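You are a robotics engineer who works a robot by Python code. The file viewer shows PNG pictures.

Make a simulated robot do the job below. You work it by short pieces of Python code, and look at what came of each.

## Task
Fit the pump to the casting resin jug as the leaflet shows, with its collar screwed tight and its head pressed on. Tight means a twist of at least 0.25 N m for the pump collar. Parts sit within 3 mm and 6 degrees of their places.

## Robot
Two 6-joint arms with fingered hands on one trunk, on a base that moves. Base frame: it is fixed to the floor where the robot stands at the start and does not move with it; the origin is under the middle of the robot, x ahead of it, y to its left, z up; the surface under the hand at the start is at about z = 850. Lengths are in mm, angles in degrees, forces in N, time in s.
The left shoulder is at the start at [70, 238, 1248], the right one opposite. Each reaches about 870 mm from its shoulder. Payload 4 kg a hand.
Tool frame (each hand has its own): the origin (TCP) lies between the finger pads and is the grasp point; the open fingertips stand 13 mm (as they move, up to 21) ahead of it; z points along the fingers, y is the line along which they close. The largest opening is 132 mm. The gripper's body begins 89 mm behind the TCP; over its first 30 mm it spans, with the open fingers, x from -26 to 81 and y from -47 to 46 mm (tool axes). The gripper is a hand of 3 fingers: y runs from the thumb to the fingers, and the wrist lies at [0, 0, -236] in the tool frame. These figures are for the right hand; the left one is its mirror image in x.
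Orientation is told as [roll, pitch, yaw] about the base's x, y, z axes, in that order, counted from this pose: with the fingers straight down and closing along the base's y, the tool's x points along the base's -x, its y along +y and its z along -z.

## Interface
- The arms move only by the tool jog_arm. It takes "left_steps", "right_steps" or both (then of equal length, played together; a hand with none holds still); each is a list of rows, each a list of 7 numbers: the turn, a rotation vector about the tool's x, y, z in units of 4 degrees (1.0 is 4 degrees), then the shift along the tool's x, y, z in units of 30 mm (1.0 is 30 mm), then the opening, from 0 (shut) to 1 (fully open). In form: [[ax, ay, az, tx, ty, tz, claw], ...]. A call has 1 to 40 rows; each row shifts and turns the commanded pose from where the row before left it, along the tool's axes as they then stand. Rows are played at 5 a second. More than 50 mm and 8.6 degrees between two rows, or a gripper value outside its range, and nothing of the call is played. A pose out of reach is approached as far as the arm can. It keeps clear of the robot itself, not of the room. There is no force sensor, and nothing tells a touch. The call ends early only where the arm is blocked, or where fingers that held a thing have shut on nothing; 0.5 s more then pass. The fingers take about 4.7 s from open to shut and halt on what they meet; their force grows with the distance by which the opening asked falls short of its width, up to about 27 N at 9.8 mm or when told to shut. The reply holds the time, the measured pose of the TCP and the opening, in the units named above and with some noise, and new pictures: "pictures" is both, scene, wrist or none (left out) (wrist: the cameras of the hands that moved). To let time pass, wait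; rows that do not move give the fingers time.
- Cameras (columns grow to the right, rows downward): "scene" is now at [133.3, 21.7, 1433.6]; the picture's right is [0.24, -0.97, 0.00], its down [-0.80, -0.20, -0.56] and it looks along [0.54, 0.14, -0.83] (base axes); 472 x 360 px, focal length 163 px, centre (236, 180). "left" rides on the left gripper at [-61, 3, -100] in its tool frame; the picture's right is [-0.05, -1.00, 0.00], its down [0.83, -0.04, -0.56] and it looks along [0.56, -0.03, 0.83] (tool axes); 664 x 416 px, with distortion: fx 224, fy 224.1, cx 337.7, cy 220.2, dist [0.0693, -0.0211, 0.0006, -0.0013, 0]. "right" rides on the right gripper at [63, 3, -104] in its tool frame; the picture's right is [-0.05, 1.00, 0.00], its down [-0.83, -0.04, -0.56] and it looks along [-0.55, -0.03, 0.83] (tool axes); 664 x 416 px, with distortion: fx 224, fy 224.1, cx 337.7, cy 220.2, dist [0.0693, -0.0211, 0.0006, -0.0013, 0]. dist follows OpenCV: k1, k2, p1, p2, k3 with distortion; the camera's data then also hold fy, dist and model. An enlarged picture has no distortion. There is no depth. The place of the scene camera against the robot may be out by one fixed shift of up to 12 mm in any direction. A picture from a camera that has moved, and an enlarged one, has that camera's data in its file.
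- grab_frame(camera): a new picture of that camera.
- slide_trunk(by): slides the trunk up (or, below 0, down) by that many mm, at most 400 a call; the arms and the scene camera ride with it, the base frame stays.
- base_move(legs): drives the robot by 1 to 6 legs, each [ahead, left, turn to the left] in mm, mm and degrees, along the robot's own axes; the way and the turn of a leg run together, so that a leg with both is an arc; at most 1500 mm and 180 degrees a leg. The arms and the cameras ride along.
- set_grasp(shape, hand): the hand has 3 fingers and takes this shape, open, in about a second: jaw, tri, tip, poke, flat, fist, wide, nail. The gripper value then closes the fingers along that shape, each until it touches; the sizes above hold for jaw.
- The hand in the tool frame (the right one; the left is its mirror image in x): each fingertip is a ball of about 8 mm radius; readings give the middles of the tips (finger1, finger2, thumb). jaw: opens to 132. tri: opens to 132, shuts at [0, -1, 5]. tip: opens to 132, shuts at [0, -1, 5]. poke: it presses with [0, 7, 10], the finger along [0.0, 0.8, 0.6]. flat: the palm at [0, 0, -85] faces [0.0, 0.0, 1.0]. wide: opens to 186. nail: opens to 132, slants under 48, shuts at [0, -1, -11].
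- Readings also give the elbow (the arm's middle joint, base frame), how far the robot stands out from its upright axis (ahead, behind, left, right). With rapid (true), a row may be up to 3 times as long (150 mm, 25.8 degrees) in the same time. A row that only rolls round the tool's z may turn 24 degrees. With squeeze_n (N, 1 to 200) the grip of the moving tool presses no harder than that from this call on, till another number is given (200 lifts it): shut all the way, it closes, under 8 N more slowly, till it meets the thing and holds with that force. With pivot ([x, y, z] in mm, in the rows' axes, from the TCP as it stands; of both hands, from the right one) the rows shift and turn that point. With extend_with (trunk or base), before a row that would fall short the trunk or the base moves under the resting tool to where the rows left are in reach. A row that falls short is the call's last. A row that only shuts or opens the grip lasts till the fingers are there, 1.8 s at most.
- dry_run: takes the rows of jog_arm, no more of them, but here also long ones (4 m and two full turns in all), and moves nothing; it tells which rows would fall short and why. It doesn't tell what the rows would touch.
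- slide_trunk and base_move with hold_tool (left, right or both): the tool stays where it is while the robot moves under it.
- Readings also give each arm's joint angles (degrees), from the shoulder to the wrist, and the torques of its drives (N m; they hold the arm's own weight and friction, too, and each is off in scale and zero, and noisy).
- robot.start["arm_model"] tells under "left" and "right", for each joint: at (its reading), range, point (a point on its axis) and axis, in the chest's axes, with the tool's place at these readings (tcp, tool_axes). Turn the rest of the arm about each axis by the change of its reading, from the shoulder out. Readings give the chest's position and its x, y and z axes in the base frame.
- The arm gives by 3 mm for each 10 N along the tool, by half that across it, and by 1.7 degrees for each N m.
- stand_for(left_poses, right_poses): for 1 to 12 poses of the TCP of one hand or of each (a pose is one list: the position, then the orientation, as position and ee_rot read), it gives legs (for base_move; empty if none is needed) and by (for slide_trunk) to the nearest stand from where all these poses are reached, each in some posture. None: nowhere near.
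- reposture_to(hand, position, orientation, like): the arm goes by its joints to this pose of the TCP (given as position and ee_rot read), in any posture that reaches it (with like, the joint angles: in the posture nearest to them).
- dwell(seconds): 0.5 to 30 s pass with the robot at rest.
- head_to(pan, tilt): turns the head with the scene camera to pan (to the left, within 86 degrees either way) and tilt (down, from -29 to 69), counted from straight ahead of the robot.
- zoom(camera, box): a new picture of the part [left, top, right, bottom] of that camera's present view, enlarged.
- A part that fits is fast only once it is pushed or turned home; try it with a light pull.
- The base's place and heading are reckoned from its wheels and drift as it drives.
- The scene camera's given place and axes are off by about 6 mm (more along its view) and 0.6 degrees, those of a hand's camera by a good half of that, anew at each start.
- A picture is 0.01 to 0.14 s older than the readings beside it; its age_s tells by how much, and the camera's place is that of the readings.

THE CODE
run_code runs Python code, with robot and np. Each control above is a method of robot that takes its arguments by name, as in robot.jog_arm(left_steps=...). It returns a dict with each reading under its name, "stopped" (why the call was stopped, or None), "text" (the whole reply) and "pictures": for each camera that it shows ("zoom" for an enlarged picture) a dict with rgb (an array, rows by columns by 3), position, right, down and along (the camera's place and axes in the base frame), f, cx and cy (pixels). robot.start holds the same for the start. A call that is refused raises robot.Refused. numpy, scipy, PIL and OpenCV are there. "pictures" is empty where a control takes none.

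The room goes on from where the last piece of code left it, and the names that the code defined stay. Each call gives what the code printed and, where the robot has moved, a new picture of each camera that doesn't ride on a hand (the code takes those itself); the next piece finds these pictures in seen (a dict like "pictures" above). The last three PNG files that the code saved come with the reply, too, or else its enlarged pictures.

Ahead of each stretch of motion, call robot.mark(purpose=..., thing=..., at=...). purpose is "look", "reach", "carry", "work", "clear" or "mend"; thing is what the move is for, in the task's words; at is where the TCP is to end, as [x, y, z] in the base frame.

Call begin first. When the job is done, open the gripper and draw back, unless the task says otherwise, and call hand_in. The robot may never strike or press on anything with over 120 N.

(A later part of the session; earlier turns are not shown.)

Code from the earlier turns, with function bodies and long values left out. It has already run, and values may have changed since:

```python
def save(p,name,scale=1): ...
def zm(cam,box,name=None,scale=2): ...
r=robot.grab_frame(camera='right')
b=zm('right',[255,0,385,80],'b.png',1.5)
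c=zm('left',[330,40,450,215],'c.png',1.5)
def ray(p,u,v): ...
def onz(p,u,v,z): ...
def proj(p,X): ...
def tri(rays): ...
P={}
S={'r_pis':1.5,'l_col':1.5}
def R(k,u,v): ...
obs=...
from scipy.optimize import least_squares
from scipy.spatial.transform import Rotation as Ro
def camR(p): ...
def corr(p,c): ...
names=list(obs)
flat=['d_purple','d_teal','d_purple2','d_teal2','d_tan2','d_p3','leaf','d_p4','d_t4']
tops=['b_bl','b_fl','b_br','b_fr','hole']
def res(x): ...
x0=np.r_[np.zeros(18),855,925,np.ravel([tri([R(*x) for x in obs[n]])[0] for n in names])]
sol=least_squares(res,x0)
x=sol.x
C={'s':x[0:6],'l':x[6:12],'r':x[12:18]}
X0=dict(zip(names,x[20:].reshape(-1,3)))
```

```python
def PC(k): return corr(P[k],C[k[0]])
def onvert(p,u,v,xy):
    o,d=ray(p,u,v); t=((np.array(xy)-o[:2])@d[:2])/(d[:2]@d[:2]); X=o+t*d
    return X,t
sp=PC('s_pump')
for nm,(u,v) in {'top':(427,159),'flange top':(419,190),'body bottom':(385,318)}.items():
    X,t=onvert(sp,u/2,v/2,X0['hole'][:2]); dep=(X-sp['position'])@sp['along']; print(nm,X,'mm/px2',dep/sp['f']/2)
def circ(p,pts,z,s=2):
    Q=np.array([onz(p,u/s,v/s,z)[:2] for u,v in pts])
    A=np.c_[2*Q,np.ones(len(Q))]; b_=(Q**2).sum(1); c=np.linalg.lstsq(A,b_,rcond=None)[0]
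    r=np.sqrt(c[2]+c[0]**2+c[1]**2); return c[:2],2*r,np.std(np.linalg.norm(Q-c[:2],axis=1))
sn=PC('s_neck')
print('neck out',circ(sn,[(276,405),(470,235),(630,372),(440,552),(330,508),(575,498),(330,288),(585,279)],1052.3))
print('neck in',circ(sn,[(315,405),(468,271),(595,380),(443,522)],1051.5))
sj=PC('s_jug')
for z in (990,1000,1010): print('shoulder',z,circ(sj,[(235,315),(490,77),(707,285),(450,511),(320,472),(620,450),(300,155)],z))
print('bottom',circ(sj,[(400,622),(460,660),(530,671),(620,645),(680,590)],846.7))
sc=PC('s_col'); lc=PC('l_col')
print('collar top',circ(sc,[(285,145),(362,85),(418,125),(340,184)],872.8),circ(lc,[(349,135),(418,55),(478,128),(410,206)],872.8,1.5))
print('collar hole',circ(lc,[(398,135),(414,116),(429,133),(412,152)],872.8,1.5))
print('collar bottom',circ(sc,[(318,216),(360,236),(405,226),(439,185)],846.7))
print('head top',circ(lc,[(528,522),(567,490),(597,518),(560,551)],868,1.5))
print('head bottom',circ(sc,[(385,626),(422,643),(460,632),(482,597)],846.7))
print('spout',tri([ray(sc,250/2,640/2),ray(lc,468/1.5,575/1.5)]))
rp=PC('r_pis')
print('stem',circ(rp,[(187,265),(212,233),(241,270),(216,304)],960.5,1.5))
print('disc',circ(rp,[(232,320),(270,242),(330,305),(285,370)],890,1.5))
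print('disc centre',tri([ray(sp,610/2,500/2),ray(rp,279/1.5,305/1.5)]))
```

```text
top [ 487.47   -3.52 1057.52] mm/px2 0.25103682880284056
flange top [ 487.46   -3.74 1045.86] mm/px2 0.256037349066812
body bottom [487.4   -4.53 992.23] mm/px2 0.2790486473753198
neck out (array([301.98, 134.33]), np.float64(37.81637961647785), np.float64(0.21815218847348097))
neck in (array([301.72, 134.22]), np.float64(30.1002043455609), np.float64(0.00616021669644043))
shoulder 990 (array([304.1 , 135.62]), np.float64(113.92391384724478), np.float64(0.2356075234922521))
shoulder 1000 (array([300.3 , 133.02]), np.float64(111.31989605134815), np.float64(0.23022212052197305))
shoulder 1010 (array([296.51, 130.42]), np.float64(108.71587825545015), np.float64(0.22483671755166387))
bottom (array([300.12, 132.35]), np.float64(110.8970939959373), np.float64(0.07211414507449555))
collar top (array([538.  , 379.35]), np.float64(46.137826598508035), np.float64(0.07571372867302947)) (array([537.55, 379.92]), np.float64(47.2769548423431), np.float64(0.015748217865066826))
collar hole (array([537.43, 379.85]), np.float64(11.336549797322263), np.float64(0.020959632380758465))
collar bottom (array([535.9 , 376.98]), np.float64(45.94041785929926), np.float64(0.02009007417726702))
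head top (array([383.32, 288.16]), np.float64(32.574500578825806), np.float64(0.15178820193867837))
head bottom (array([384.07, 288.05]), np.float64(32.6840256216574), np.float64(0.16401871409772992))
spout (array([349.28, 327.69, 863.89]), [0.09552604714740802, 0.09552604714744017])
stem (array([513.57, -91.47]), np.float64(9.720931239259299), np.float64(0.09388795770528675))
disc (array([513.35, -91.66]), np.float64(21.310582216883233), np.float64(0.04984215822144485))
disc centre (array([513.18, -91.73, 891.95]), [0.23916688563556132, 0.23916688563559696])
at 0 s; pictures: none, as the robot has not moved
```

```python
AM=robot.start['arm_model']
R0=np.diag([-1.,1,-1])
def rpy2R(r): return Ro.from_euler('xyz',r,degrees=True).as_matrix()@R0
def R2rpy(M): return Ro.from_matrix(M@R0.T).as_euler('xyz',degrees=True)
def fk(h,q,allp=False):
    m=AM[h]; Rm=np.eye(3); t=np.zeros(3); pts=[]
    for i in range(7):
        a=np.array(m['axis'][i],float); p=np.array(m['point'][i]); pts.append(Rm@p+t)
        if np.linalg.norm(a)<.5: continue
        Ri=Ro.from_rotvec(a/np.linalg.norm(a)*np.radians(q[i]-m['at'][i])).as_matrix()
        t=t+Rm@(p-Ri@p); Rm=Rm@Ri
    T=np.array(m['tool_axes']).T
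    if allp: return Rm@np.array(m['tcp'])+t,Rm@T,np.array(pts)
    return Rm@np.array(m['tcp'])+t,Rm@T
st=robot.start
cp=np.array(st['chest position']); cA=np.array(st['chest axes']).T
for h in ('left','right'):
    p,M=fk(h,st[h+'_joint angles']); print(h,cp+cA@p,R2rpy(cA@M),st[h+'_position'])
idx=[0,1,3,4,5,6]
def ik(h,pos,M,q0,chest):
    rg=np.array(AM[h]['range'])[idx]
    def f(x):
        q=np.zeros(7); q[idx]=x; p,Mq=fk(h,q)
        return np.r_[(p+chest-pos),200*Ro.from_matrix(Mq@M.T).as_rotvec()]
    s=least_squares(f,np.clip(np.array(q0,float)[idx],rg[:,0]+.01,rg[:,1]-.01),bounds=(rg[:,0],rg[:,1]),max_nfev=60)
    q=np.zeros(7); q[idx]=s.x; return q,np.linalg.norm(s.fun)
rng=np.random.default_rng(0)
def allik(h,pos,M,chest,n=25):
    rg=np.array(AM[h]['range']); out=[]
    for i in range(n):
        q,e=ik(h,np.array(pos,float),M,rng.uniform(rg[:,0],rg[:,1]),chest)
        if e<1 and not any(np.abs(q-o).max()<2 for o in out): out.append(q)
    return out
import time; t0=time.time()
for dz in (0,120,240):
  for nm,h,pos in (('pump','right',[487,-4,1058]),('pump up','right',[487,-4,1270]),('over jug','right',[301,134,1280]),('in jug','right',[301,134,1070]),('piston','right',[513,-91,950])):
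    ch=cp+[0,0,dz]
    print(dz,nm,[ (np.round(q[idx]).astype(int).tolist(),np.round(fk(h,q,True)[2][3]+ch).astype(int).tolist()) for q in allik(h,pos,rpy2R([0,0,0]),ch,10)])
print(time.time()-t0)
```

```text
left [ 479.48  413.4  1125.63] [-0.03 -0.01 -0.  ] [482.6, 417.2, 1124.7]
right [ 619.34  -25.2  1257.2 ] [ 0.02 -0.14 -0.12] [622.1, -22.7, 1255.5]
0 pump []
0 pump up []
0 over jug []
0 in jug []
0 piston []
120 pump []
120 pump up []
120 over jug []
120 in jug []
120 piston []
240 pump []
240 pump up []
240 over jug []
240 in jug []
240 piston [([19, -19, 70, -18, -90, -84], [200, -135, 1212])]
4.580078363418579
at 0 s; pictures: none, as the robot has not moved
```

```python
for h in ('left','right'):
    p,M,pts=fk(h,np.zeros(7),True); print(h,p,'\n',M,'\n',pts)
lj=PC('l_jug')
e1=onz(lj,0/2,510/2,846.7); e2=onz(lj,1327/2,302/2,846.7); print('edge',e1,e2)
d=(e2-e1)[:2]; d/=np.linalg.norm(d); n=np.array([-d[1],d[0]]); print(n,np.degrees(np.arctan2(n[1],n[0])),n@e1[:2])
def sf(**k):
    try:
        r=robot.stand_for(**k); print(r['text'][:600])
    except robot.Refused as e: print('refused',e)
sf(right_poses=[[487,-4,1058,0,0,0],[487,-4,1150,0,0,0],[301,134,1275,0,0,0],[301,134,1070,0,0,0],[513,-91,950,0,0,0]])
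sf(left_poses=[[487,-4,1058,0,0,0],[487,-4,1150,0,0,0],[301,134,1275,0,0,0],[301,134,1070,0,0,0],[513,-91,950,0,0,0]])
sf(left_poses=[[538,380,865,0,0,0],[384,288,865,0,0,0],[301,134,1160,0,0,0],[301,134,1060,0,0,0]])
# leaflet corners
s0=corr(robot.start['pictures']['scene'],C['s']); r0=corr(r['pictures']['right'],C['r'])
print('leaflet top right',tri([ray(s0,298.5,87.5),ray(r0,484/1.5,386/1.5)]))
print('leaflet bottom right',tri([ray(s0,288.5,164.5),ray(r0,453/1.5,182/1.5)]))
print('purple tumbler top',tri([ray(s0,394,145),ray(r0,120/1.5,258/1.5)]))
print('mug',tri([ray(s0,342,173),ray(r0,254/1.5,121/1.5)]))
```

```text
left [  68.81  237.09 -871.45] 
 [[-0.  1.  0.]
 [ 1.  0.  0.]
 [ 0.  0. -1.]] 
 [[  66.2   166.2     0.9 ]
 [  66.2   236.      1.  ]
 [  66.54  236.02  -95.16]
 [  97.07  236.37 -319.45]
 [  67.49  236.42 -420.52]
 [  68.08  236.74 -635.05]
 [  68.24  236.81 -690.05]]
right [  68.98 -238.2  -872.08] 
 [[ 0.  1.  0.]
 [ 1. -0.  0.]
 [ 0.  0. -1.]] 
 [[  66.2  -169.5     0.4 ]
 [  66.19 -239.3     0.31]
 [  66.48 -239.18  -95.87]
 [  97.1  -238.89 -320.13]
 [  67.52 -238.82 -421.22]
 [  68.21 -238.46 -635.68]
 [  68.4  -238.48 -690.68]]
edge [129.7  254.88 846.7 ] [ 268.17 -221.5   846.7 ]
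[0.96 0.28] 16.207747267386434 195.68718716664878
legs: None
by: None
legs: None
by: None
legs: None
by: None
leaflet top right (array([ 785.29,  -53.47, 1107.65]), [0.6026188234401475, 0.6026188234402582])
leaflet bottom right (array([ 638.78, -100.47,  847.52]), [1.8445411011806678, 1.844541101180633])
purple tumbler top (array([ 670.55, -415.05, 1021.02]), [0.0011422984786347927, 0.001142298478509418])
mug (array([ 559.83, -270.8 ,  951.76]), [0.9941435828482964, 0.9941435828483087])
at 0 s; pictures: scene
```

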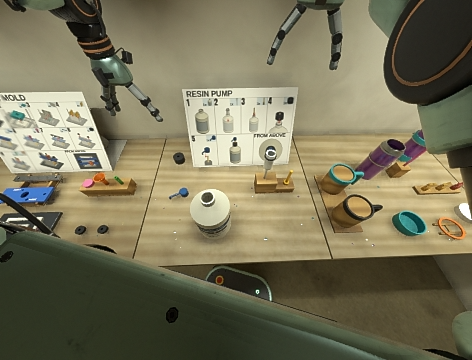

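```python
def axes0(h):
    m=AM[h]; Rm=np.eye(3); out=[]
    for i in range(7):
        a=np.array(m['axis'][i],float); out.append(Rm@a)
        if np.linalg.norm(a)<.5: continue
        Rm=Rm@Ro.from_rotvec(a/np.linalg.norm(a)*np.radians(-m['at'][i])).as_matrix()
    return np.array(out)
print(axes0('left'),axes0('right'))
import math
def Rx(a): c,s=math.cos(a),math.sin(a); return np.array([[1,0,0],[0,c,-s],[0,s,c]])
def Ry(a): c,s=math.cos(a),math.sin(a); return np.array([[c,0,s],[0,1,0],[-s,0,c]])
def Rz(a): c,s=math.cos(a),math.sin(a); return np.array([[c,-s,0],[s,c,0],[0,0,1]])
T0=np.array([[0,1,0],[1,0,0],[0,0,-1.]])
A6={h:np.round(axes0(h)[5]) for h in AM}
RG=np.array(AM['left']['range'])[idx]
L1=math.hypot(30.7,320.4); L2=math.hypot(29,315.6); a1=math.atan2(30.7,320.4); a2=math.atan2(29,315.6)
def wrap(a): return (a+180)%360-180
def fik(h,pos,M):
    """pos,M in chest frame -> list of (q6, margin, elbow)"""
    sg=1 if h=='left' else -1
    sh=np.array([66.2,sg*237.6,.6]); w=pos-236.4*M[:,2]-sh; d=np.linalg.norm(w)
    c=(d*d-L1*L1-L2*L2)/(2*L1*L2)
    if abs(c)>1: return []
    e=math.acos(c)+a1+a2
    v=np.array([30.7,0,-320.4])+Ry(-e)@np.array([-29,0,-315.6])
    s=sg*w[1]/(-v[2])
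    if abs(s)>1: return []
    out=[]
    for r in (math.asin(s),math.pi-math.asin(s)):
        u=Rx(sg*r)@v
        p=math.atan2(w[0],-w[2])-math.atan2(u[0],-u[2])
        Rs=Ry(-p)@Rx(sg*r); Ra=Rs@Ry(-e); W=Ra.T@M@T0.T
        ax=A6[h]
        if abs(ax[0])>.5: A,B,Cc=Ro.from_matrix(W).as_euler('ZXZ',degrees=True); s6=ax[0]
        else: A,B,Cc=Ro.from_matrix(W).as_euler('ZYZ',degrees=True); s6=ax[1]
        for (A_,B_,C_) in ((A,B,Cc),(A+180,-B,Cc+180)):
            q=np.array([wrap(math.degrees(p)),wrap(math.degrees(r)),math.degrees(e),wrap(sg*A_),s6*B_,wrap(sg*C_)])
            out.append((q,np.minimum(q-RG[:,0],RG[:,1]-q),sh+Rs@np.array([30.7,0,-320.4])))
    return out
for h in AM:
    for q,m,el in fik(h,np.array(AM[h]['tcp']),np.array(AM[h]['tool_axes']).T): print(h,q,m.min(),el)
```

```text
[[ 0. -1. -0.]
 [ 1. -0.  0.]
 [ 0.  0.  0.]
 [-0. -1. -0.]
 [-0. -0.  1.]
 [-0. -1. -0.]
 [-0. -0.  1.]] [[ 0. -1. -0.]
 [-1. -0. -0.]
 [ 0.  0.  0.]
 [ 0. -1. -0.]
 [ 0.  0. -1.]
 [-0. -1. -0.]
 [ 0.  0. -1.]]
left [  51.11   35.59   98.66   43.05 -147.54   99.24] -32.53553111830922 [ 288.27  424.08 -139.08]
left [  51.11   35.59   98.66 -136.95  147.54  -80.76] -32.53553111830922 [ 288.27  424.08 -139.08]
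left [-19.37 144.41  98.66 142.08 -63.38  95.67] 2.5930961030269373 [181.58 424.08 236.21]
left [-19.37 144.41  98.66 -37.92  63.38 -84.33] 2.5930961030269373 [181.58 424.08 236.21]
right [ 103.94  -19.76   19.32    5.51 -122.07  -67.81] -7.069243064293744 [ 351.47 -129.29  103.02]
right [ 103.94  -19.76   19.32 -174.49  122.07  112.19] -10.487201643348357 [ 351.47 -129.29  103.02]
right [ -55.39 -160.24   19.32 -168.62 -103.14  -70.84] -137.24302974446522 [ 331.82 -129.29  146.6 ]
right [ -55.39 -160.24   19.32   11.38  103.14  109.16] -137.24302974446522 [ 331.82 -129.29  146.6 ]
at 0 s; pictures: none, as the robot has not moved
```

```python
def tochest(pos,M,stand,dz):
    Rb=Rz(math.radians(stand[2])); o=np.array([stand[0],stand[1],0])+Rb@np.array([5.9,1.5,0])+[0,0,1247.7+dz]
    return Rb.T@(np.array(pos,float)-o),Rb.T@M
def down_margin(h,X,Y,Z):
    # vectorised: wrist position in chest frame, tool straight down; margins for posture 0 (elbow low) and 1 (elbow high)
    sg=1 if h=='left' else -1
    wx=X-66.2; wy=Y-sg*237.6; wz=Z+236.4; d=np.sqrt(wx*wx+wy*wy+wz*wz)
    c=(d*d-L1*L1-L2*L2)/(2*L1*L2); ok=np.abs(c)<=1; e=np.arccos(np.clip(c,-1,1))+a1+a2
    vx=30.7-29*np.cos(e)+315.6*np.sin(e); vz=-320.4-29*np.sin(e)-315.6*np.cos(e)
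    s=sg*wy/(-vz); ok&=np.abs(s)<=1; out=[]
    for r in (np.arcsin(np.clip(s,-1,1)),np.pi-np.arcsin(np.clip(s,-1,1))):
        p=np.arctan2(wx,-wz)-np.arctan2(vx,-vz*np.cos(r))
        fz=np.sin(e)*np.sin(p)-np.cos(e)*np.cos(r)*np.cos(p)
        w=np.degrees(np.arccos(np.clip(-fz,-1,1))); pd=wrap(np.degrees(p)); rd=np.degrees(r); ed=np.degrees(e)
        m=np.minimum.reduce([pd+66,170-pd,rd+23,147-rd,(ed-18)/2,144-ed,115-w,np.abs(rd-90)-5])
        out.append(np.where(ok,m,-99))
    return out
bx,by,hd=np.meshgrid(np.arange(-500,200,10.),np.arange(-600,800,10.),np.arange(-60,76,5.),indexing='ij')
free=(0.96*bx+0.279*by)<=0
def stand_margin(h,pts,post,dzs=(240,)):
    c,s=np.cos(np.radians(hd)),np.sin(np.radians(hd)); M=np.full(bx.shape,99.)
    for p in pts:
        X=c*(p[0]-bx)+s*(p[1]-by)-6; Y=-s*(p[0]-bx)+c*(p[1]-by)
        M=np.minimum(M,np.maximum.reduce([down_margin(h,X,Y,p[2]-1247.7-dz+0*X)[post] for dz in dzs]))
    return np.where(free,M,-99)
def best(M,label):
    print(label)
    for j,hh in enumerate(hd[0,0]):
        m=M[:,:,j]; i=np.unravel_index(m.argmax(),m.shape)
        if m.max()>-1 and j%2==0: print('   hd',hh,'x',bx[i][0],'y',by[i][0],'margin %.1f'%m.max())
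A=[[487,-4,1058],[487,-4,1150],[394,65,1260],[301,134,1275],[301,134,1068],[513,-91,950],[301,134,1180]]
B=[[538,380,865],[384,288,865],[301,134,1160],[301,134,1060]]
for h in ('right','left'):
    for post in (0,1):
        best(stand_margin(h,A,post,(0,120,240)),('A',h,post))
        best(stand_margin(h,B,post,(0,120,240)),('B',h,post))
```

```text
('A', 'right', 0)
   hd 20.0 x -150.0 y 350.0 margin 5.4
   hd 30.0 x -230.0 y 290.0 margin 6.4
   hd 40.0 x -290.0 y 210.0 margin 5.2
   hd 50.0 x -330.0 y 120.0 margin 5.2
   hd 60.0 x -210.0 y -380.0 margin 4.0
   hd 70.0 x -220.0 y -420.0 margin 4.4
('B', 'right', 0)
   hd 10.0 x -150.0 y 470.0 margin 14.1
   hd 20.0 x -160.0 y 360.0 margin 14.0
   hd 30.0 x -170.0 y 270.0 margin 10.4
   hd 40.0 x -180.0 y 190.0 margin 8.6
   hd 50.0 x -170.0 y 100.0 margin 7.1
   hd 60.0 x -150.0 y 20.0 margin 6.2
   hd 70.0 x -120.0 y -60.0 margin 6.3
('A', 'right', 1)
   hd 10.0 x -120.0 y 390.0 margin 5.5
   hd 20.0 x -140.0 y 370.0 margin 14.3
   hd 30.0 x -210.0 y 270.0 margin 16.5
   hd 40.0 x -260.0 y 170.0 margin 19.7
   hd 50.0 x -300.0 y 70.0 margin 16.2
   hd 60.0 x -330.0 y -40.0 margin 14.9
   hd 70.0 x -340.0 y -160.0 margin 12.5
('B', 'right', 1)
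('A', 'left', 0)
   hd 0.0 x -100.0 y -600.0 margin 1.9
   hd 10.0 x -70.0 y -600.0 margin -0.6
   hd 50.0 x 120.0 y -600.0 margin 1.1
('B', 'left', 0)
   hd -60.0 x -230.0 y 260.0 margin 16.0
   hd -50.0 x -220.0 y 170.0 margin 15.3
   hd -40.0 x -220.0 y 80.0 margin 14.9
   hd -30.0 x -190.0 y -10.0 margin 14.2
   hd -20.0 x -150.0 y -80.0 margin 11.5
   hd -10.0 x -90.0 y -150.0 margin 9.3
   hd 0.0 x -30.0 y -210.0 margin 8.0
   hd 10.0 x 40.0 y -260.0 margin 6.5
('A', 'left', 1)
   hd -10.0 x -140.0 y -540.0 margin 2.6
   hd 0.0 x -30.0 y -590.0 margin 4.2
   hd 10.0 x 70.0 y -600.0 margin -0.9
('B', 'left', 1)
   hd -60.0 x -290.0 y 240.0 margin 3.5
   hd -50.0 x -250.0 y 150.0 margin 4.7
   hd -40.0 x -200.0 y 70.0 margin 5.5
   hd -30.0 x -130.0 y 0.0 margin 5.6
   hd -20.0 x -80.0 y -80.0 margin 3.0
   hd -10.0 x -10.0 y -130.0 margin -0.3
at 0 s; pictures: none, as the robot has not moved
```

```python
def gen_margin(h,X,Y,Z,tx,ty,tz):
    sg=1 if h=='left' else -1
    wx=X-66.2-236.4*tx; wy=Y-sg*237.6-236.4*ty; wz=Z-236.4*tz; d=np.sqrt(wx*wx+wy*wy+wz*wz)
    c=(d*d-L1*L1-L2*L2)/(2*L1*L2); ok=np.abs(c)<=1; e=np.arccos(np.clip(c,-1,1))+a1+a2
    vx=30.7-29*np.cos(e)+315.6*np.sin(e); vz=-320.4-29*np.sin(e)-315.6*np.cos(e)
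    s=sg*wy/(-vz); ok&=np.abs(s)<=1; r=np.arcsin(np.clip(s,-1,1))
    p=np.arctan2(wx,-wz)-np.arctan2(vx,-vz*np.cos(r))
    fz=np.sin(e)*np.sin(p)-np.cos(e)*np.cos(r)*np.cos(p); fx=np.sin(e)*np.cos(p)+np.cos(e)*np.cos(r)*np.sin(p); fy=sg*np.cos(e)*np.sin(r)
    w=np.degrees(np.arccos(np.clip(fx*tx+fy*ty+fz*tz,-1,1))); pd=wrap(np.degrees(p)); rd=np.degrees(r); ed=np.degrees(e)
    return np.where(ok,np.minimum.reduce([pd+66,170-pd,rd+23,147-rd,(ed-18)/2,144-ed,115-w]),-99)
def side_margin(h,p,dzs,tilts=(0,15,30),azs=range(-120,121,15)):
    c,s=np.cos(np.radians(hd)),np.sin(np.radians(hd))
    X=c*(p[0]-bx)+s*(p[1]-by)-6; Y=-s*(p[0]-bx)+c*(p[1]-by); M=np.full(bx.shape,-99.)
    for dz in dzs:
        for t in tilts:
            for a in azs:
                ct=math.cos(math.radians(t))
                M=np.maximum(M,gen_margin(h,X,Y,p[2]-1247.7-dz,ct*math.cos(math.radians(a)),ct*math.sin(math.radians(a)),-math.sin(math.radians(t))))
    return M
for h,o,azs in (('left','right',range(0,121,15)),('right','left',range(-120,1,15))):
    Mp=stand_margin(h,B[:2],0,(-100,0,120,240)); Mb=np.full(bx.shape,-99.)
    for dz in (120,180,240):
        Mb=np.maximum(Mb,np.minimum(stand_margin(h,[[301,134,1075]],0,(dz,)),side_margin(o,[301,134,965],(dz,),(0,20),azs)))
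    M=np.minimum.reduce([Mp,Mb,stand_margin(h,[[301,134,1160]],0,(240,))])
    best(M,h)
    globals()['MB_'+h]=M
    if h=='right': best(np.minimum(M,stand_margin('right',A,0,(0,120,240))),'all')
```

```text
left
   hd -60.0 x -190.0 y 640.0 margin 2.4
   hd -50.0 x -200.0 y 590.0 margin 8.4
   hd -40.0 x -250.0 y 480.0 margin 7.0
   hd -30.0 x -250.0 y 380.0 margin 1.2
right
all
at 0 s; pictures: none, as the robot has not moved
```

```python
P['l_floor']=zm('left',[200,240,480,416],'a.png',2)
P['l_floor2']=zm('left',[0,200,260,416],'b.png',2)
P['s_base']=zm('scene',[150,230,472,360],'c.png',2)
```

```text
at 0 s; pictures: a.png, b.png, c.png
```

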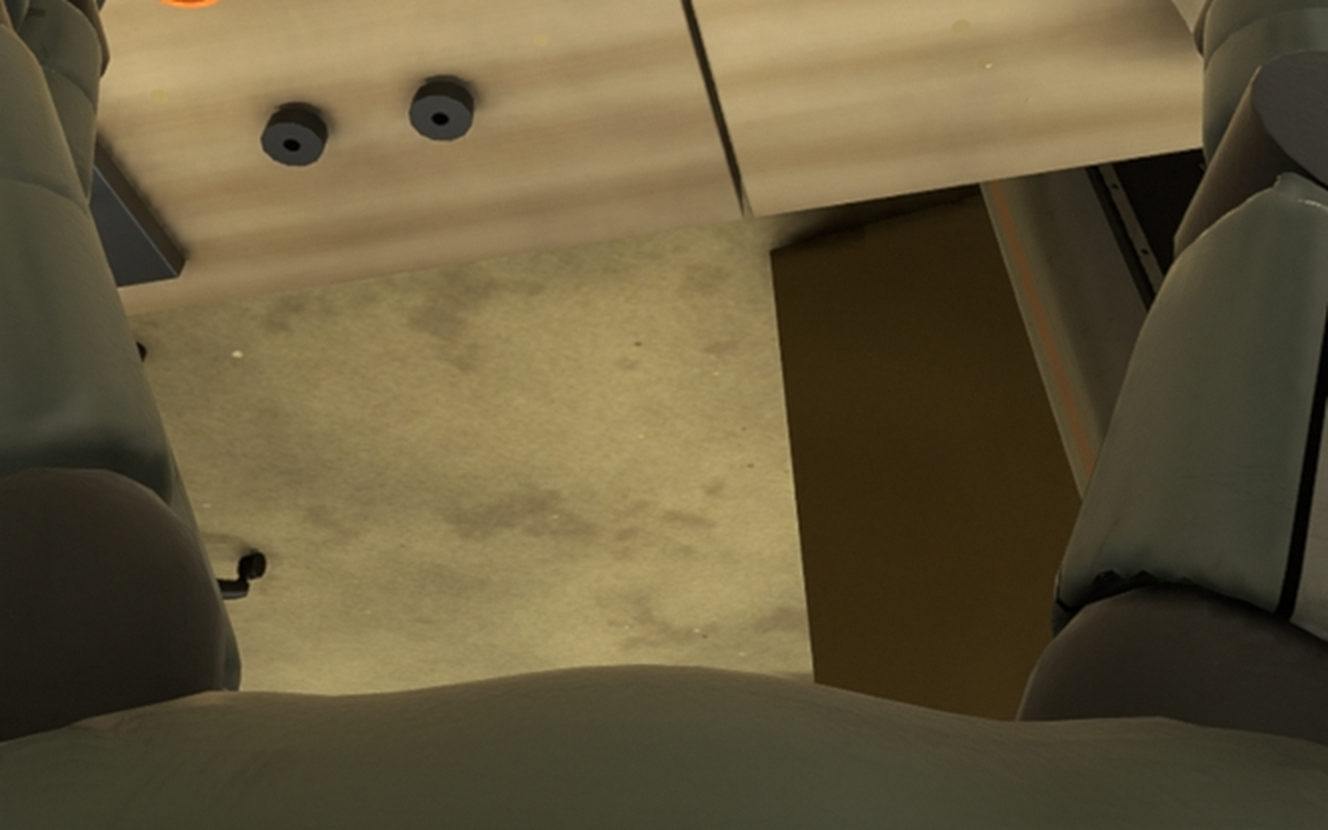

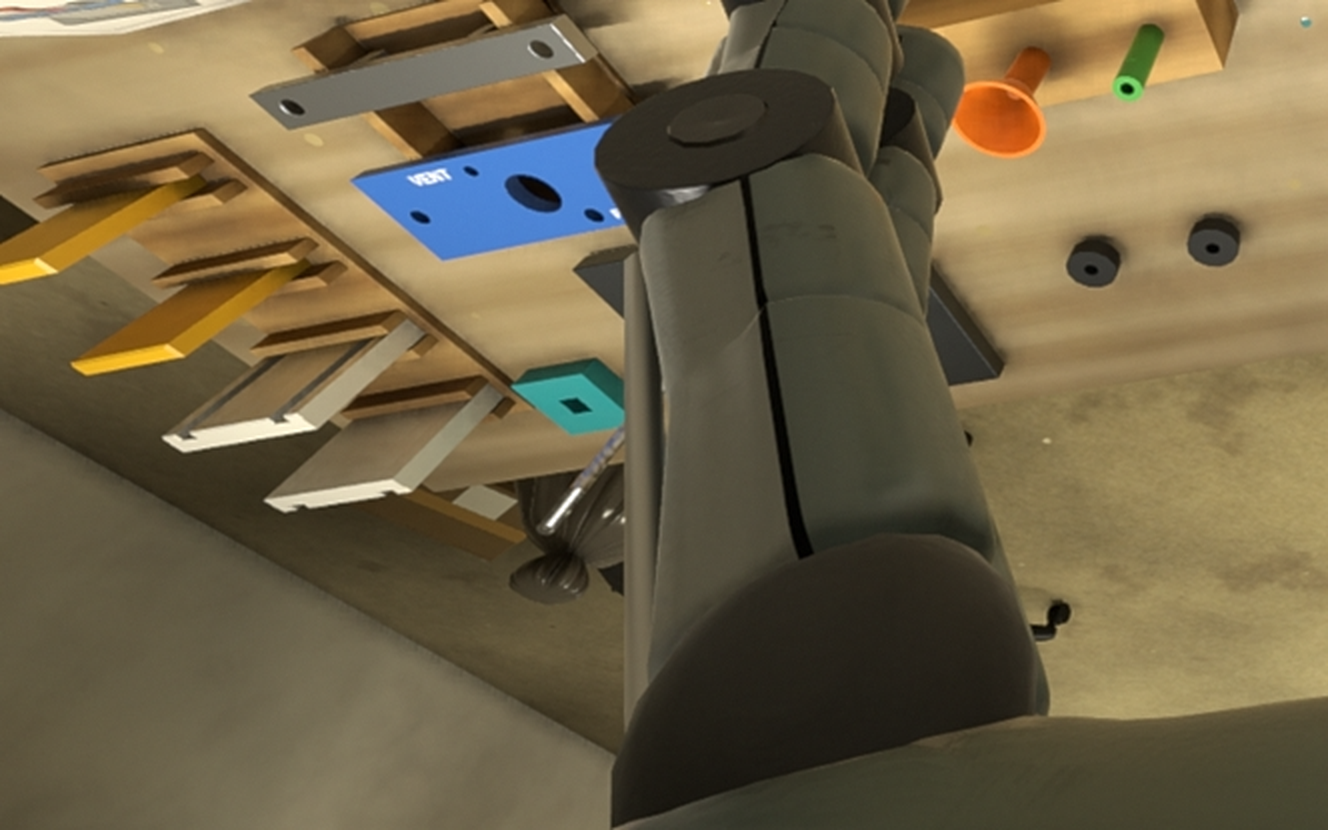

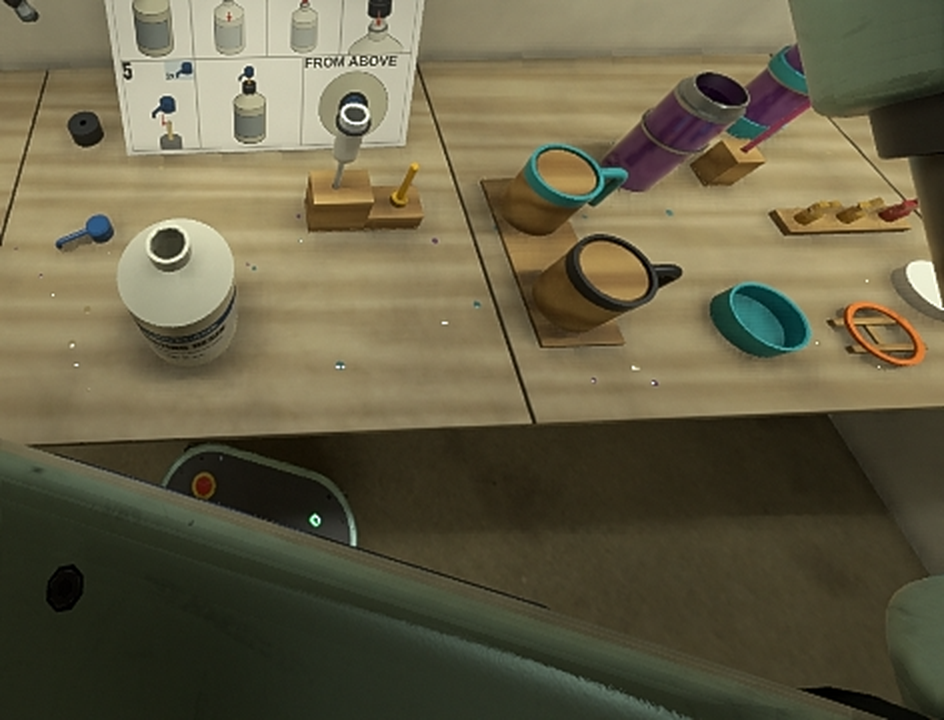

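```python
lf=PC('l_floor')
for nm,(u,v) in {'caster':(252,563),'caster2':(140,350),'mat corner':(771,250),'mat edge':(813,680),'mat edge2':(980,190),'far floor':(500,680),'near floor':(500,260)}.items(): print(nm,onz(lf,u/2,v/2,0))
sb=PC('s_base')
for z in (150,250): print([onz(sb,u/2,v/2,z) for u,v in ((165,480),(205,445),(320,478),(355,540))])
print('right wall',onz(sb,830/2,415/2,0),onz(sb,930/2,570/2,0))
MA=stand_margin('right',A,0,(0,120,240))
for hh in (10,15,20,25):
    j=list(hd[0,0]).index(hh); ii=np.argwhere(MA[:,:,j]>3)
    print(hh,[(bx[a,b,j],by[a,b,j],round(MA[a,b,j],1)) for a,b in ii][:0],len(ii))
    for a,b in ii[:40]: print('  ',bx[a,b,j],by[a,b,j],round(MA[a,b,j],1),end=';')
    print()
```

```text
caster [-2115.57  1189.83     0.  ]
caster2 [-1313.35  1276.32     0.  ]
mat corner [-969.26  130.77    0.  ]
mat edge [-2665.6   -174.16     0.  ]
mat edge2 [-801.41 -196.16    0.  ]
far floor [-2705.07   639.75     0.  ]
near floor [-1019.67   598.2      0.  ]
[array([125.29, 207.28, 150.  ]), array([215.71, 140.03, 150.  ]), array([ 216.88, -135.61,  150.  ]), array([ 121.62, -229.25,  150.  ])]
[array([126.28, 192.77, 250.  ]), array([209.63, 130.78, 250.  ]), array([ 210.71, -123.28,  250.  ]), array([ 122.9 , -209.59,  250.  ])]
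right wall [  723.76 -1497.81     0.  ] [  400.64 -1600.14     0.  ]
10 [] 0

15 [] 0

20 [] 2
   -150.0 350.0 5.4;   -130.0 340.0 3.7;
25 [] 2
   -190.0 320.0 5.7;   -170.0 310.0 4.9;
at 0 s; pictures: none, as the robot has not moved
```

```python
def pm(h,p,stand,dz):
    q,_=tochest(p,np.eye(3),stand,dz); return float(down_margin(h,*[np.array([v]) for v in q])[0][0])
for stand in ((-150,350,20),(-130,360,20),(-130,380,16),(-110,390,16),(-190,320,25),(-170,340,25),(-230,290,30),(-210,310,30)):
    print(stand,round(.96*stand[0]+.279*stand[1]),[[round(pm('right',p,stand,dz)) for dz in (60,150,240)] for p in A])
for hh in (-55,-50,-45,-40,-35):
    j=list(hd[0,0]).index(hh); m=MB_left[:,:,j]; i=np.unravel_index(m.argmax(),m.shape); print(hh,bx[i][0],by[i][0],m.max(),(m>3).sum())
```

```text
(-150, 350, 20) -46 [[-2, 9, 19], [-16, -2, 9], [-38, -16, 6], [-44, -21, 4], [1, 13, 13], [16, 14, -99], [-19, 3, 12]]
(-130, 360, 20) -24 [[2, 12, 21], [-13, 2, 12], [-34, 0, -99], [-39, 0, -99], [-99, -99, 17], [17, 18, 5], [-99, -99, -99]]
(-130, 380, 16) -19 [[-4, 7, 18], [-17, -4, 7], [-39, -18, 2], [-44, -20, -99], [-99, 12, 13], [15, 13, -99], [-18, -99, 11]]
(-110, 390, 16) 3 [[-1, 10, 19], [-15, -1, 10], [-35, -6, -99], [-39, -99, -99], [-99, -99, 17], [16, 17, 2], [-99, -99, -99]]
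(-190, 320, 25) -93 [[-1, 11, 21], [-14, -1, 10], [-36, -15, 6], [-44, -20, 8], [6, 14, 14], [17, 10, -99], [-19, 7, 15]]
(-170, 340, 25) -68 [[4, 15, 23], [-11, 4, 14], [-32, -99, -99], [-37, -99, -99], [-99, -99, 21], [19, 13, -99], [-99, -99, -99]]
(-230, 290, 30) -140 [[1, 12, 20], [-12, 1, 12], [-35, -14, 6], [-43, -19, 7], [6, 16, 16], [13, 0, -99], [-18, 7, 15]]
(-210, 310, 30) -115 [[5, 16, 23], [-10, 5, 16], [-31, -99, -99], [-37, -99, -99], [-99, -99, 24], [16, 7, -99], [-99, -99, -99]]
-55 -190.0 620.0 5.927768895562295 22
-50 -200.0 590.0 8.427969017812089 53
-45 -230.0 520.0 8.259918811506324 54
-40 -250.0 480.0 6.994100965977136 26
-35 -250.0 430.0 3.941985412666444 4
at 0 s; pictures: none, as the robot has not moved
```

```python
from scipy.ndimage import distance_transform_edt as edt
bx,by,hd=np.meshgrid(np.arange(-400,50,4.),np.arange(-100,600,4.),np.arange(5,56,5.),indexing='ij')
free=(0.96*bx+0.279*by)<=25
def slack(M,label,thr=1):
    print(label)
    for j,hh in enumerate(hd[0,0]):
        m=edt(M[:,:,j]>thr)*(bx[1,0,0]-bx[0,0,0]); i=np.unravel_index(m.argmax(),m.shape)
        if m.max()>0: print('  hd',hh,bx[i][0],by[i][0],'slack %.0f margin %.1f'%(m.max(),M[i][j]))
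A1=[[487,-4,1058],[487,-4,1140],[394,65,1230],[345,101,1270],[301,134,1272],[301,134,1068],[301,134,1180]]
A2=[[513,-91,950],[513,-91,1010]]
slack(stand_margin('right',A1+A2,0,(240,)),'fixed trunk')
slack(np.minimum(stand_margin('right',A1,0,(240,)),stand_margin('right',A2,0,(120,))),'trunk lower for piston')
for dz in (0,60,120,180):
    slack(stand_margin('right',A1+A2,1,(dz,)),'posture1 fixed %d'%dz)
```

```text
fixed trunk
  hd 15.0 -116.0 376.0 slack 4 margin 2.0
  hd 20.0 -144.0 344.0 slack 4 margin 1.6
  hd 25.0 -168.0 304.0 slack 4 margin 1.2
trunk lower for piston
  hd 15.0 -152.0 408.0 slack 4 margin 1.1
  hd 20.0 -176.0 364.0 slack 6 margin 3.5
  hd 25.0 -208.0 328.0 slack 6 margin 4.9
  hd 30.0 -236.0 292.0 slack 6 margin 4.1
  hd 35.0 -260.0 244.0 slack 4 margin 1.2
  hd 40.0 -284.0 204.0 slack 4 margin 1.2
  hd 45.0 -300.0 156.0 slack 4 margin 2.3
  hd 50.0 -316.0 108.0 slack 4 margin 1.8
posture1 fixed 0
  hd 10.0 -116.0 436.0 slack 4 margin 1.3
  hd 15.0 -148.0 400.0 slack 4 margin 1.2
  hd 20.0 -176.0 368.0 slack 6 margin 2.9
  hd 25.0 -204.0 328.0 slack 9 margin 3.0
  hd 30.0 -232.0 288.0 slack 11 margin 3.7
  hd 35.0 -256.0 244.0 slack 14 margin 4.1
  hd 40.0 -276.0 196.0 slack 16 margin 4.3
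  hd 45.0 -292.0 148.0 slack 20 margin 4.8
  hd 50.0 -308.0 96.0 slack 22 margin 5.0
  hd 55.0 -324.0 36.0 slack 20 margin 4.1
posture1 fixed 60
  hd 10.0 -92.0 400.0 slack 4 margin 1.3
  hd 15.0 -120.0 372.0 slack 8 margin 2.8
  hd 20.0 -148.0 340.0 slack 9 margin 4.2
  hd 25.0 -176.0 300.0 slack 12 margin 4.3
  hd 30.0 -204.0 264.0 slack 14 margin 6.0
  hd 35.0 -228.0 220.0 slack 16 margin 5.9
  hd 40.0 -248.0 176.0 slack 20 margin 6.7
  hd 45.0 -268.0 124.0 slack 18 margin 5.8
  hd 50.0 -288.0 68.0 slack 16 margin 4.8
  hd 55.0 -304.0 16.0 slack 13 margin 5.4
posture1 fixed 120
  hd 20.0 -108.0 308.0 slack 4 margin 1.5
  hd 25.0 -132.0 280.0 slack 12 margin 3.6
  hd 30.0 -160.0 240.0 slack 12 margin 4.2
  hd 35.0 -188.0 200.0 slack 12 margin 4.2
  hd 40.0 -212.0 152.0 slack 12 margin 4.3
  hd 45.0 -232.0 104.0 slack 9 margin 4.8
  hd 50.0 -252.0 48.0 slack 8 margin 3.3
  hd 55.0 -268.0 0.0 slack 6 margin 2.8
posture1 fixed 180
at 0 s; pictures: none, as the robot has not moved
```

```python
bx,by,hd=np.meshgrid(np.arange(-400,-50,5.),np.arange(0,750,5.),np.arange(-55,-9,5.),indexing='ij')
free=(0.96*bx+0.279*by)<=25
azs=range(0,101,10)
comp={}
comp['collar']=stand_margin('left',[[538,380,862],[538,380,900]],0,(-150,-75,0,75,150))
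comp['head']=stand_margin('left',[[384,288,862]],0,(-75,0,75,150))
comp['over']=stand_margin('left',[[301,134,1150]],0,(240,))
comp['pump']=side_margin('right',[487,-4,1044],(-150,-75,0,75),(0,),azs)
comp['piston']=side_margin('right',[513,-91,940],(-250,-150,-75,0),(0,15),azs)
comp['in']=np.minimum(side_margin('right',[301,134,1075],(-75,0,75),(0,),azs),side_margin('right',[301,134,1260],(-75,0,75),(0,),azs))
Mb=np.full(bx.shape,-99.)
for dz in (60,90,120,150,180,210,240):
    Mb=np.maximum(Mb,np.minimum(stand_margin('left',[[301,134,1070]],0,(dz,)),side_margin('right',[301,134,960],(dz,),(0,15,30),azs)))
comp['screw']=Mb
Mall=np.minimum.reduce(list(comp.values())); slack(Mall,'all')
slack(np.minimum.reduce([comp[k] for k in ('collar','head','over','screw')]),'B')
for j,hh in enumerate(hd[0,0]):
    m=edt(Mall[:,:,j]>1); i=np.unravel_index(m.argmax(),m.shape)
    if m.max()>0: print(hh,{k:round(float(v[i][j]),1) for k,v in comp.items()})
```

```text
all
  hd -40.0 -195.0 460.0 slack 5 margin 1.1
  hd -35.0 -230.0 415.0 slack 10 margin 2.1
  hd -30.0 -250.0 365.0 slack 7 margin 1.6
B
  hd -55.0 -190.0 585.0 slack 40 margin 5.1
  hd -50.0 -195.0 560.0 slack 43 margin 7.3
  hd -45.0 -210.0 525.0 slack 43 margin 6.3
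  hd -40.0 -230.0 475.0 slack 32 margin 5.0
  hd -35.0 -245.0 415.0 slack 18 margin 3.3
  hd -30.0 -250.0 365.0 slack 7 margin 1.6
-40.0 {'collar': 13.6, 'head': 23.3, 'over': 1.1, 'pump': 8.9, 'piston': 3.4, 'in': 14.2, 'screw': 2.9}
-35.0 {'collar': 9.9, 'head': 19.8, 'over': 2.1, 'pump': 10.6, 'piston': 5.8, 'in': 13.8, 'screw': 3.9}
-30.0 {'collar': 7.3, 'head': 17.4, 'over': 1.6, 'pump': 12.2, 'piston': 8.9, 'in': 13.6, 'screw': 3.7}
at 0 s; pictures: none, as the robot has not moved
```

```python
bx,by,hd=np.meshgrid(np.arange(-400,60,5.),np.arange(-250,400,5.),np.arange(-15,21,5.),indexing='ij')
free=(0.96*bx+0.279*by)<=25
azs=range(30,91,10)
for dz in (0,):
    c1=[stand_margin('left',[[538,380,862],[538,380,900]],0,(dz,)),side_margin('right',[487,-4,1044],(dz,),(0,),azs),side_margin('right',[513,-91,940],(dz,),(0,),azs),
    side_margin('right',[301,134,1075],(dz,),(0,),azs),side_margin('right',[301,134,1260],(dz,),(0,),azs)]
    slack(np.minimum.reduce(c1),'stand1 dz %d'%dz,3)
Mb=np.full(bx.shape,-99.)
for dz in (60,90,120,150,180,210,240):
    Mb=np.maximum(Mb,np.minimum(stand_margin('left',[[301,134,1070]],0,(dz,)),side_margin('right',[301,134,960],(dz,),(0,15,30),range(0,101,10))))
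slack(np.minimum.reduce([Mb,stand_margin('left',[[384,288,862]],0,(-150,-75,0,75,150)),stand_margin('left',[[301,134,1150]],0,(240,))]),'stand2')
slack(np.minimum.reduce([Mb,stand_margin('left',[[301,134,1150]],0,(240,))]),'stand2 without head')
j=3; M2=np.minimum.reduce([Mb,stand_margin('left',[[301,134,1150]],0,(240,))])
print('     ',' '.join('%4d'%(134-v) for v in by[0,::4,0][3:22]))
for a in range(0,60,3): print('%4d '%(301-bx[a,0,0]),' '.join('%4d'%v for v in M2[a,::4,j][3:22]))
```

```text
stand1 dz 0
  hd -15.0 -175.0 215.0 slack 35 margin 9.0
  hd -10.0 -160.0 180.0 slack 34 margin 9.5
  hd -5.0 -140.0 145.0 slack 35 margin 9.3
  hd 0.0 -120.0 125.0 slack 35 margin 9.4
  hd 5.0 -95.0 180.0 slack 35 margin 8.9
  hd 10.0 -75.0 85.0 slack 35 margin 9.2
  hd 15.0 -55.0 45.0 slack 27 margin 8.3
  hd 20.0 -35.0 10.0 slack 20 margin 6.5
stand2
  hd -15.0 -330.0 220.0 slack 38 margin 5.4
  hd -10.0 -330.0 160.0 slack 30 margin 5.4
  hd -5.0 -320.0 105.0 slack 25 margin 4.5
  hd 0.0 -305.0 60.0 slack 18 margin 3.0
  hd 5.0 -290.0 5.0 slack 11 margin 2.4
  hd 10.0 -270.0 -40.0 slack 7 margin 1.7
stand2 without head
  hd -15.0 -345.0 205.0 slack 43 margin 7.7
  hd -10.0 -355.0 135.0 slack 43 margin 7.2
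  hd -5.0 -350.0 85.0 slack 43 margin 7.2
  hd 0.0 -340.0 40.0 slack 43 margin 7.4
  hd 5.0 -330.0 -20.0 slack 43 margin 7.8
  hd 10.0 -315.0 -80.0 slack 45 margin 7.2
  hd 15.0 -295.0 -125.0 slack 45 margin 7.6
  hd 20.0 -270.0 -165.0 slack 45 margin 6.4
       324  304  284  264  244  224  204  184  164  144  124  104   84   64   44   24    4  -16  -36
 701   -99  -99  -99  -99   -8   -5    0  -99  -99  -99  -99  -99  -99  -99  -99  -99  -99  -99  -99
 686   -99  -99  -99   -8   -5   -2   -1    1    3    5    4    1  -99  -99  -99  -99  -99  -99  -99
 671   -99  -99  -10   -8   -4   -1    0    1    3    4    6    8    7    4    0  -99  -99  -99  -99
 656   -99  -12   -7   -7   -4   -2    0    1    2    5    6    8    7    5    3    2    0  -99  -99
 641   -16  -10   -9   -6   -3   -2   -1    1    2    4    5    7    6    4    2    1    0   -1  -99
 626   -12  -11   -8   -5   -4   -1    0    0    2    3    4    5    5    3    1    0   -1   -2   -4
 611   -13  -11   -8   -7   -4   -3    0    0    0    0    1    2    3    2    0   -1   -2   -4   -5
 596   -13  -10   -9   -6   -5   -2   -2   -2   -1   -1    0    0    1    1    0   -2   -4   -5   -7
 581   -12  -11   -8   -7   -4   -4   -4   -4   -3   -3   -2   -1    0    0   -2   -4   -6   -7   -9
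 566   -13  -10   -9   -6   -6   -6   -6   -6   -5   -4   -4   -3   -1   -1   -3   -5   -7   -9  -10
 551   -12  -11   -8   -8   -8   -8   -8   -7   -7   -6   -5   -4   -3   -3   -5   -7   -9  -11  -12
 536   -13  -10   -9  -10  -10  -10   -9   -9   -8   -7   -6   -5   -4   -4   -7   -9  -11  -13  -15
 521   -11  -11  -11  -11  -11  -11  -11  -10  -10   -9   -7   -6   -5   -6   -9  -11  -14  -15  -17
 506   -12  -11  -12  -13  -13  -13  -12  -12  -11  -10   -8   -7   -5   -8  -11  -14  -16  -18  -20
 491   -11  -12  -13  -14  -14  -14  -14  -13  -12  -10   -9   -7   -8  -11  -14  -16  -19  -21  -23
 476   -12  -13  -14  -15  -15  -15  -15  -14  -13  -11   -9   -7  -10  -13  -17  -19  -22  -24  -26
 461   -12  -14  -15  -16  -17  -17  -16  -15  -13  -11   -9   -9  -13  -16  -20  -23  -26  -28  -30
 446   -12  -14  -16  -17  -18  -18  -17  -16  -14  -11   -9  -11  -16  -20  -24  -27  -30  -32  -35
 431   -12  -15  -17  -18  -19  -19  -18  -16  -14  -11   -9  -14  -19  -24  -28  -32  -35  -38  -40
 416   -12  -15  -17  -19  -20  -20  -18  -16  -14  -10  -12  -18  -23  -28  -33  -38  -41  -45  -48
at 0 s; pictures: none, as the robot has not moved
```

```python
def side(az,tilt=0):
    a,t=math.radians(az),math.radians(tilt)
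    z=np.array([math.cos(a)*math.cos(t),math.sin(a)*math.cos(t),-math.sin(t)]); y=np.array([math.sin(a),-math.cos(a),0]); return np.stack([np.cross(y,z),y,z],1)
def show(h,pos,M,stand,dz,label=''):
    p,Mc=tochest(pos,M,stand,dz); s=[x for x in fik(h,p,Mc) if x[1].min()>-8]
    print(label,[(np.round(q).astype(int).tolist(),round(m.min()),np.round(el).astype(int).tolist()) for q,m,el in s])
S1=(-175,205,-15)
for az in (20,30,40,50):
    show('right',[487,-4,1042],side(az),S1,0,'pump %d'%az)
    show('right',np.array([487,-4,1042])-100*side(az)[:,2],side(az),S1,0,'  pre %d'%az)
    show('right',[513,-91,942],side(az),S1,0,'  piston %d'%az)
for az in (30,40,50,60,70):
    show('right',[301,134,1075],side(az),S1,0,'jug %d'%az); show('right',[301,134,1260],side(az),S1,0,'  high %d'%az)
print('black mug',onz(sb,612/2,272/2,952))
```

```text
pump 20 [([17, -12, 93, 52, -40, 33], 11, [188, -170, -289]), ([17, -12, 93, -128, 40, -147], 11, [188, -170, -289])]
  pre 20 [([3, -3, 113, 56, -44, 39], 20, [115, -220, -317]), ([3, -3, 113, -124, 44, -141], 20, [115, -220, -317])]
  piston 20 [([24, 1, 66, 90, -35, 1], 24, [226, -243, -279]), ([24, 1, 66, -90, 35, -179], -7, [226, -243, -279])]
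pump 30 [([22, -6, 88, 65, -48, 27], 17, [213, -204, -284]), ([22, -6, 88, -115, 48, -153], 17, [213, -204, -284])]
  pre 30 [([10, 7, 104, 74, -48, 33], 30, [150, -276, -308]), ([10, 7, 104, -106, 48, -147], 25, [150, -276, -308])]
  piston 30 [([31, 4, 56, 97, -47, -4], 27, [255, -262, -259]), ([31, 4, 56, -83, 47, 176], -4, [255, -262, -259])]
pump 40 [([28, -2, 79, 77, -56, 20], 21, [242, -228, -269]), ([28, -2, 79, -103, 56, -160], 12, [242, -228, -269])]
  pre 40 [([17, 12, 93, 88, -57, 25], 35, [189, -305, -289]), ([17, 12, 93, -92, 57, -155], 17, [189, -305, -289])]
  piston 40 [([40, 6, 40, 101, -61, -11], 29, [295, -274, -223]), ([40, 6, 40, -79, 61, 169], 3, [295, -274, -223])]
pump 50 [([35, 1, 68, 85, -66, 14], 24, [273, -244, -246]), ([35, 1, 68, -95, 66, -166], 6, [273, -244, -246])]
  pre 50 [([27, 14, 78, 97, -69, 17], 37, [235, -315, -263]), ([27, 14, 78, -83, 69, -163], 9, [235, -315, -263])]
  piston 50 []
jug 30 []
  high 30 []
jug 40 []
  high 40 []
jug 50 [([-2, -26, 122, 57, -81, 27], -3, [84, -99, -289]), ([-2, -26, 122, -123, 81, -153], -3, [84, -99, -289])]
  high 50 []
jug 60 [([5, -17, 115, 67, -84, 29], 6, [123, -143, -302]), ([5, -17, 115, -113, 84, -151], 6, [123, -143, -302])]
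  high 60 [([29, -22, 124, 58, -95, 59], 1, [236, -118, -246]), ([29, -22, 124, -122, 95, -121], 1, [236, -118, -246])]
jug 70 [([12, -12, 107, 76, -89, 29], 11, [161, -168, -299]), ([12, -12, 107, -104, 89, -151], 11, [161, -168, -299])]
  high 70 [([33, -15, 116, 72, -94, 58], 8, [262, -153, -240]), ([33, -15, 116, -108, 94, -122], 8, [262, -153, -240])]
black mug [ 433.36 -308.78  952.  ]
at 0 s; pictures: none, as the robot has not moved
```

```python
S1=(-155,262,-15)
for az in (25,35):
    show('right',[487,-4,1042],side(az),S1,0,'pump %d'%az)
    show('right',[513,-91,942],side(az),S1,0,'  piston %d'%az)
for az in (50,60):
    show('right',[301,134,1075],side(az),S1,0,'jug %d'%az); show('right',[301,134,1260],side(az),S1,0,'  high %d'%az)
show('left',[538,380,862],rpy2R([0,0,0]),S1,0,'collar')
LOG=[]
def rec(r):
    global ST
    ST=r; LOG.append(r); return r
def brief(r):
    print('t',r['time_s'],'stopped',r['stopped'],'base',r['robot x, y, heading'],'chest',r['chest position'])
    for h in ('left','right'): print(h,r[h+'_position'],r[h+'_ee_rot'],'gap',r[h+'_finger_gap'],'q',r[h+'_joint angles'],'tq',r[h+'_joint torques'])
def leg_to(cur,tgt):
    th=math.radians(tgt[2]-cur[2]); d=Rz(-math.radians(cur[2])-th/2)@np.array([tgt[0]-cur[0],tgt[1]-cur[1],0])
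    d/=np.sinc(th/2/np.pi); return [float(d[0]),float(d[1]),float(tgt[2]-cur[2])]
lg=leg_to(robot.start['robot x, y, heading'],S1); print(lg)
robot.mark(purpose='reach',thing='pump body',at=[487,-4,1042])
r=rec(robot.base_move(legs=[lg])); brief(r); print(r['text'])
```

```text
pump 25 [([19, 1, 93, 68, -44, 31], 24, [197, -244, -293]), ([19, 1, 93, -112, 44, -149], 23, [197, -244, -293])]
  piston 25 [([27, 10, 61, 100, -45, -3], 33, [236, -291, -267]), ([27, 10, 61, -80, 45, 177], -5, [236, -291, -267])]
pump 35 [([24, 5, 85, 81, -53, 24], 28, [223, -268, -279]), ([24, 5, 85, -99, 53, -156], 16, [223, -268, -279])]
  piston 35 [([35, 12, 47, 104, -58, -9], 35, [273, -302, -237]), ([35, 12, 47, -76, 58, 171], 1, [273, -302, -237])]
jug 50 [([-2, -6, 125, 71, -72, 35], 17, [87, -206, -319]), ([-2, -6, 125, -109, 72, -145], 17, [87, -206, -319])]
  high 50 [([26, -8, 134, 61, -86, 69], 10, [231, -195, -272]), ([26, -8, 134, -119, 86, -111], 10, [231, -195, -272])]
jug 60 [([5, -1, 117, 81, -78, 33], 22, [124, -234, -316]), ([5, -1, 117, -99, 78, -147], 22, [124, -234, -316])]
  high 60 [([29, -1, 126, 76, -84, 66], 18, [250, -233, -263]), ([29, -1, 126, -104, 84, -114], 18, [250, -233, -263])]
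collar [([47, 6, 56, 4, -103, 102], 12, [320, 271, -195])]
[-186.8762129095559, 241.62806992369116, -15.0]
t 2.2 stopped None base [-155.9, 262.7, -15.2] chest [-148.9, 258.6, 1248.7]
left [424.0, 532.8, 1123.9] [0.1, 0.3, -15.3] gap 131.8 q [-19.9, 144.4, 0.0, 98.4, -37.8, 63.3, -84.5] tq [11.62, 6.64, 0.29, -3.76, -0.05, 0.18, 0.18]
right [443.1, 71.7, 1253.1] [0.0, 0.3, -15.3] gap 131.9 q [110.8, -19.6, 0.0, 6.0, 7.6, -115.6, -68.3] tq [20.27, 3.34, -0.48, 4.71, 0.25, -0.07, 0.1]
time_s: 2.2
left_position: [424.0, 532.8, 1123.9]
left_ee_rot: [0.1, 0.3, -15.3]
left_finger_gap: 131.8
left_shape: jaw
left_fingertips: [[-12.4, 74.6, 5.3], [11.7, 74.0, 5.7], [-0.3, -75.2, 4.7]]
left_joint angles: [-19.9, 144.4, 0.0, 98.4, -37.8, 63.3, -84.5]
left_joint torques: [11.62, 6.64, 0.29, -3.76, -0.05, 0.18, 0.18]
left_elbow: [136.6, 619.5, 1483.8]
right_position: [443.1, 71.7, 1253.1]
right_ee_rot: [0.0, 0.3, -15.3]
right_finger_gap: 131.9
right_shape: jaw
right_fingertips: [[11.5, 74.3, 4.8], [-12.6, 73.8, 5.4], [-0.3, -75.3, 3.2]]
right_joint angles: [110.8, -19.6, 0.0, 6.0, 7.6, -115.6, -68.3]
right_joint torques: [20.27, 3.34, -0.48, 4.71, 0.25, -0.07, 0.1]
right_elbow: [144.1, 46.1, 1384.0]
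trunk travel left (down, up): [-694.0, 246.0]
robot x, y, heading: [-155.9, 262.7, -15.2]
stands out: [675.0, 263.0, 497.0, 308.0]
chest position: [-148.9, 258.6, 1248.7]
chest axes: [[0.9649, -0.2627, -0.004], [0.2627, 0.9649, 0.0004], [0.0037, -0.0015, 1.0]]
head pan, tilt: [14.1, 55.8]
at 2 s; pictures: scene
```

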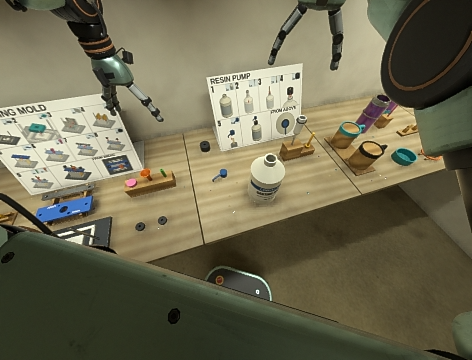

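```python
def frame(cam): return robot.grab_frame(camera=cam)['pictures'][cam]
def zat(cam,X,w,name=None,scale=2,key=None):
    f=frame(cam); u,v=proj(corr(f,C[cam[0]]),np.array(X,float))[0]
    H,W=f['rgb'].shape[:2]; hh=w*H/W
    l=min(max(u-w/2,0),W-w); t=min(max(v-hh/2,0),H-hh)
    p=zm(cam,[round(l),round(t),round(l+w),round(t+hh)],name,scale)
    if key: P[key]=p; S[key]=scale
    return p
zat('scene',[495,-40,975],70,'a.png',2,'s1_pump')
zat('right',[490,-40,975],170,'b.png',2,'r1_pump')
zat('scene',[301,134,970],70,'c.png',2,'s1_jug')
```

```text
at 2 s; pictures: a.png, b.png, c.png
```

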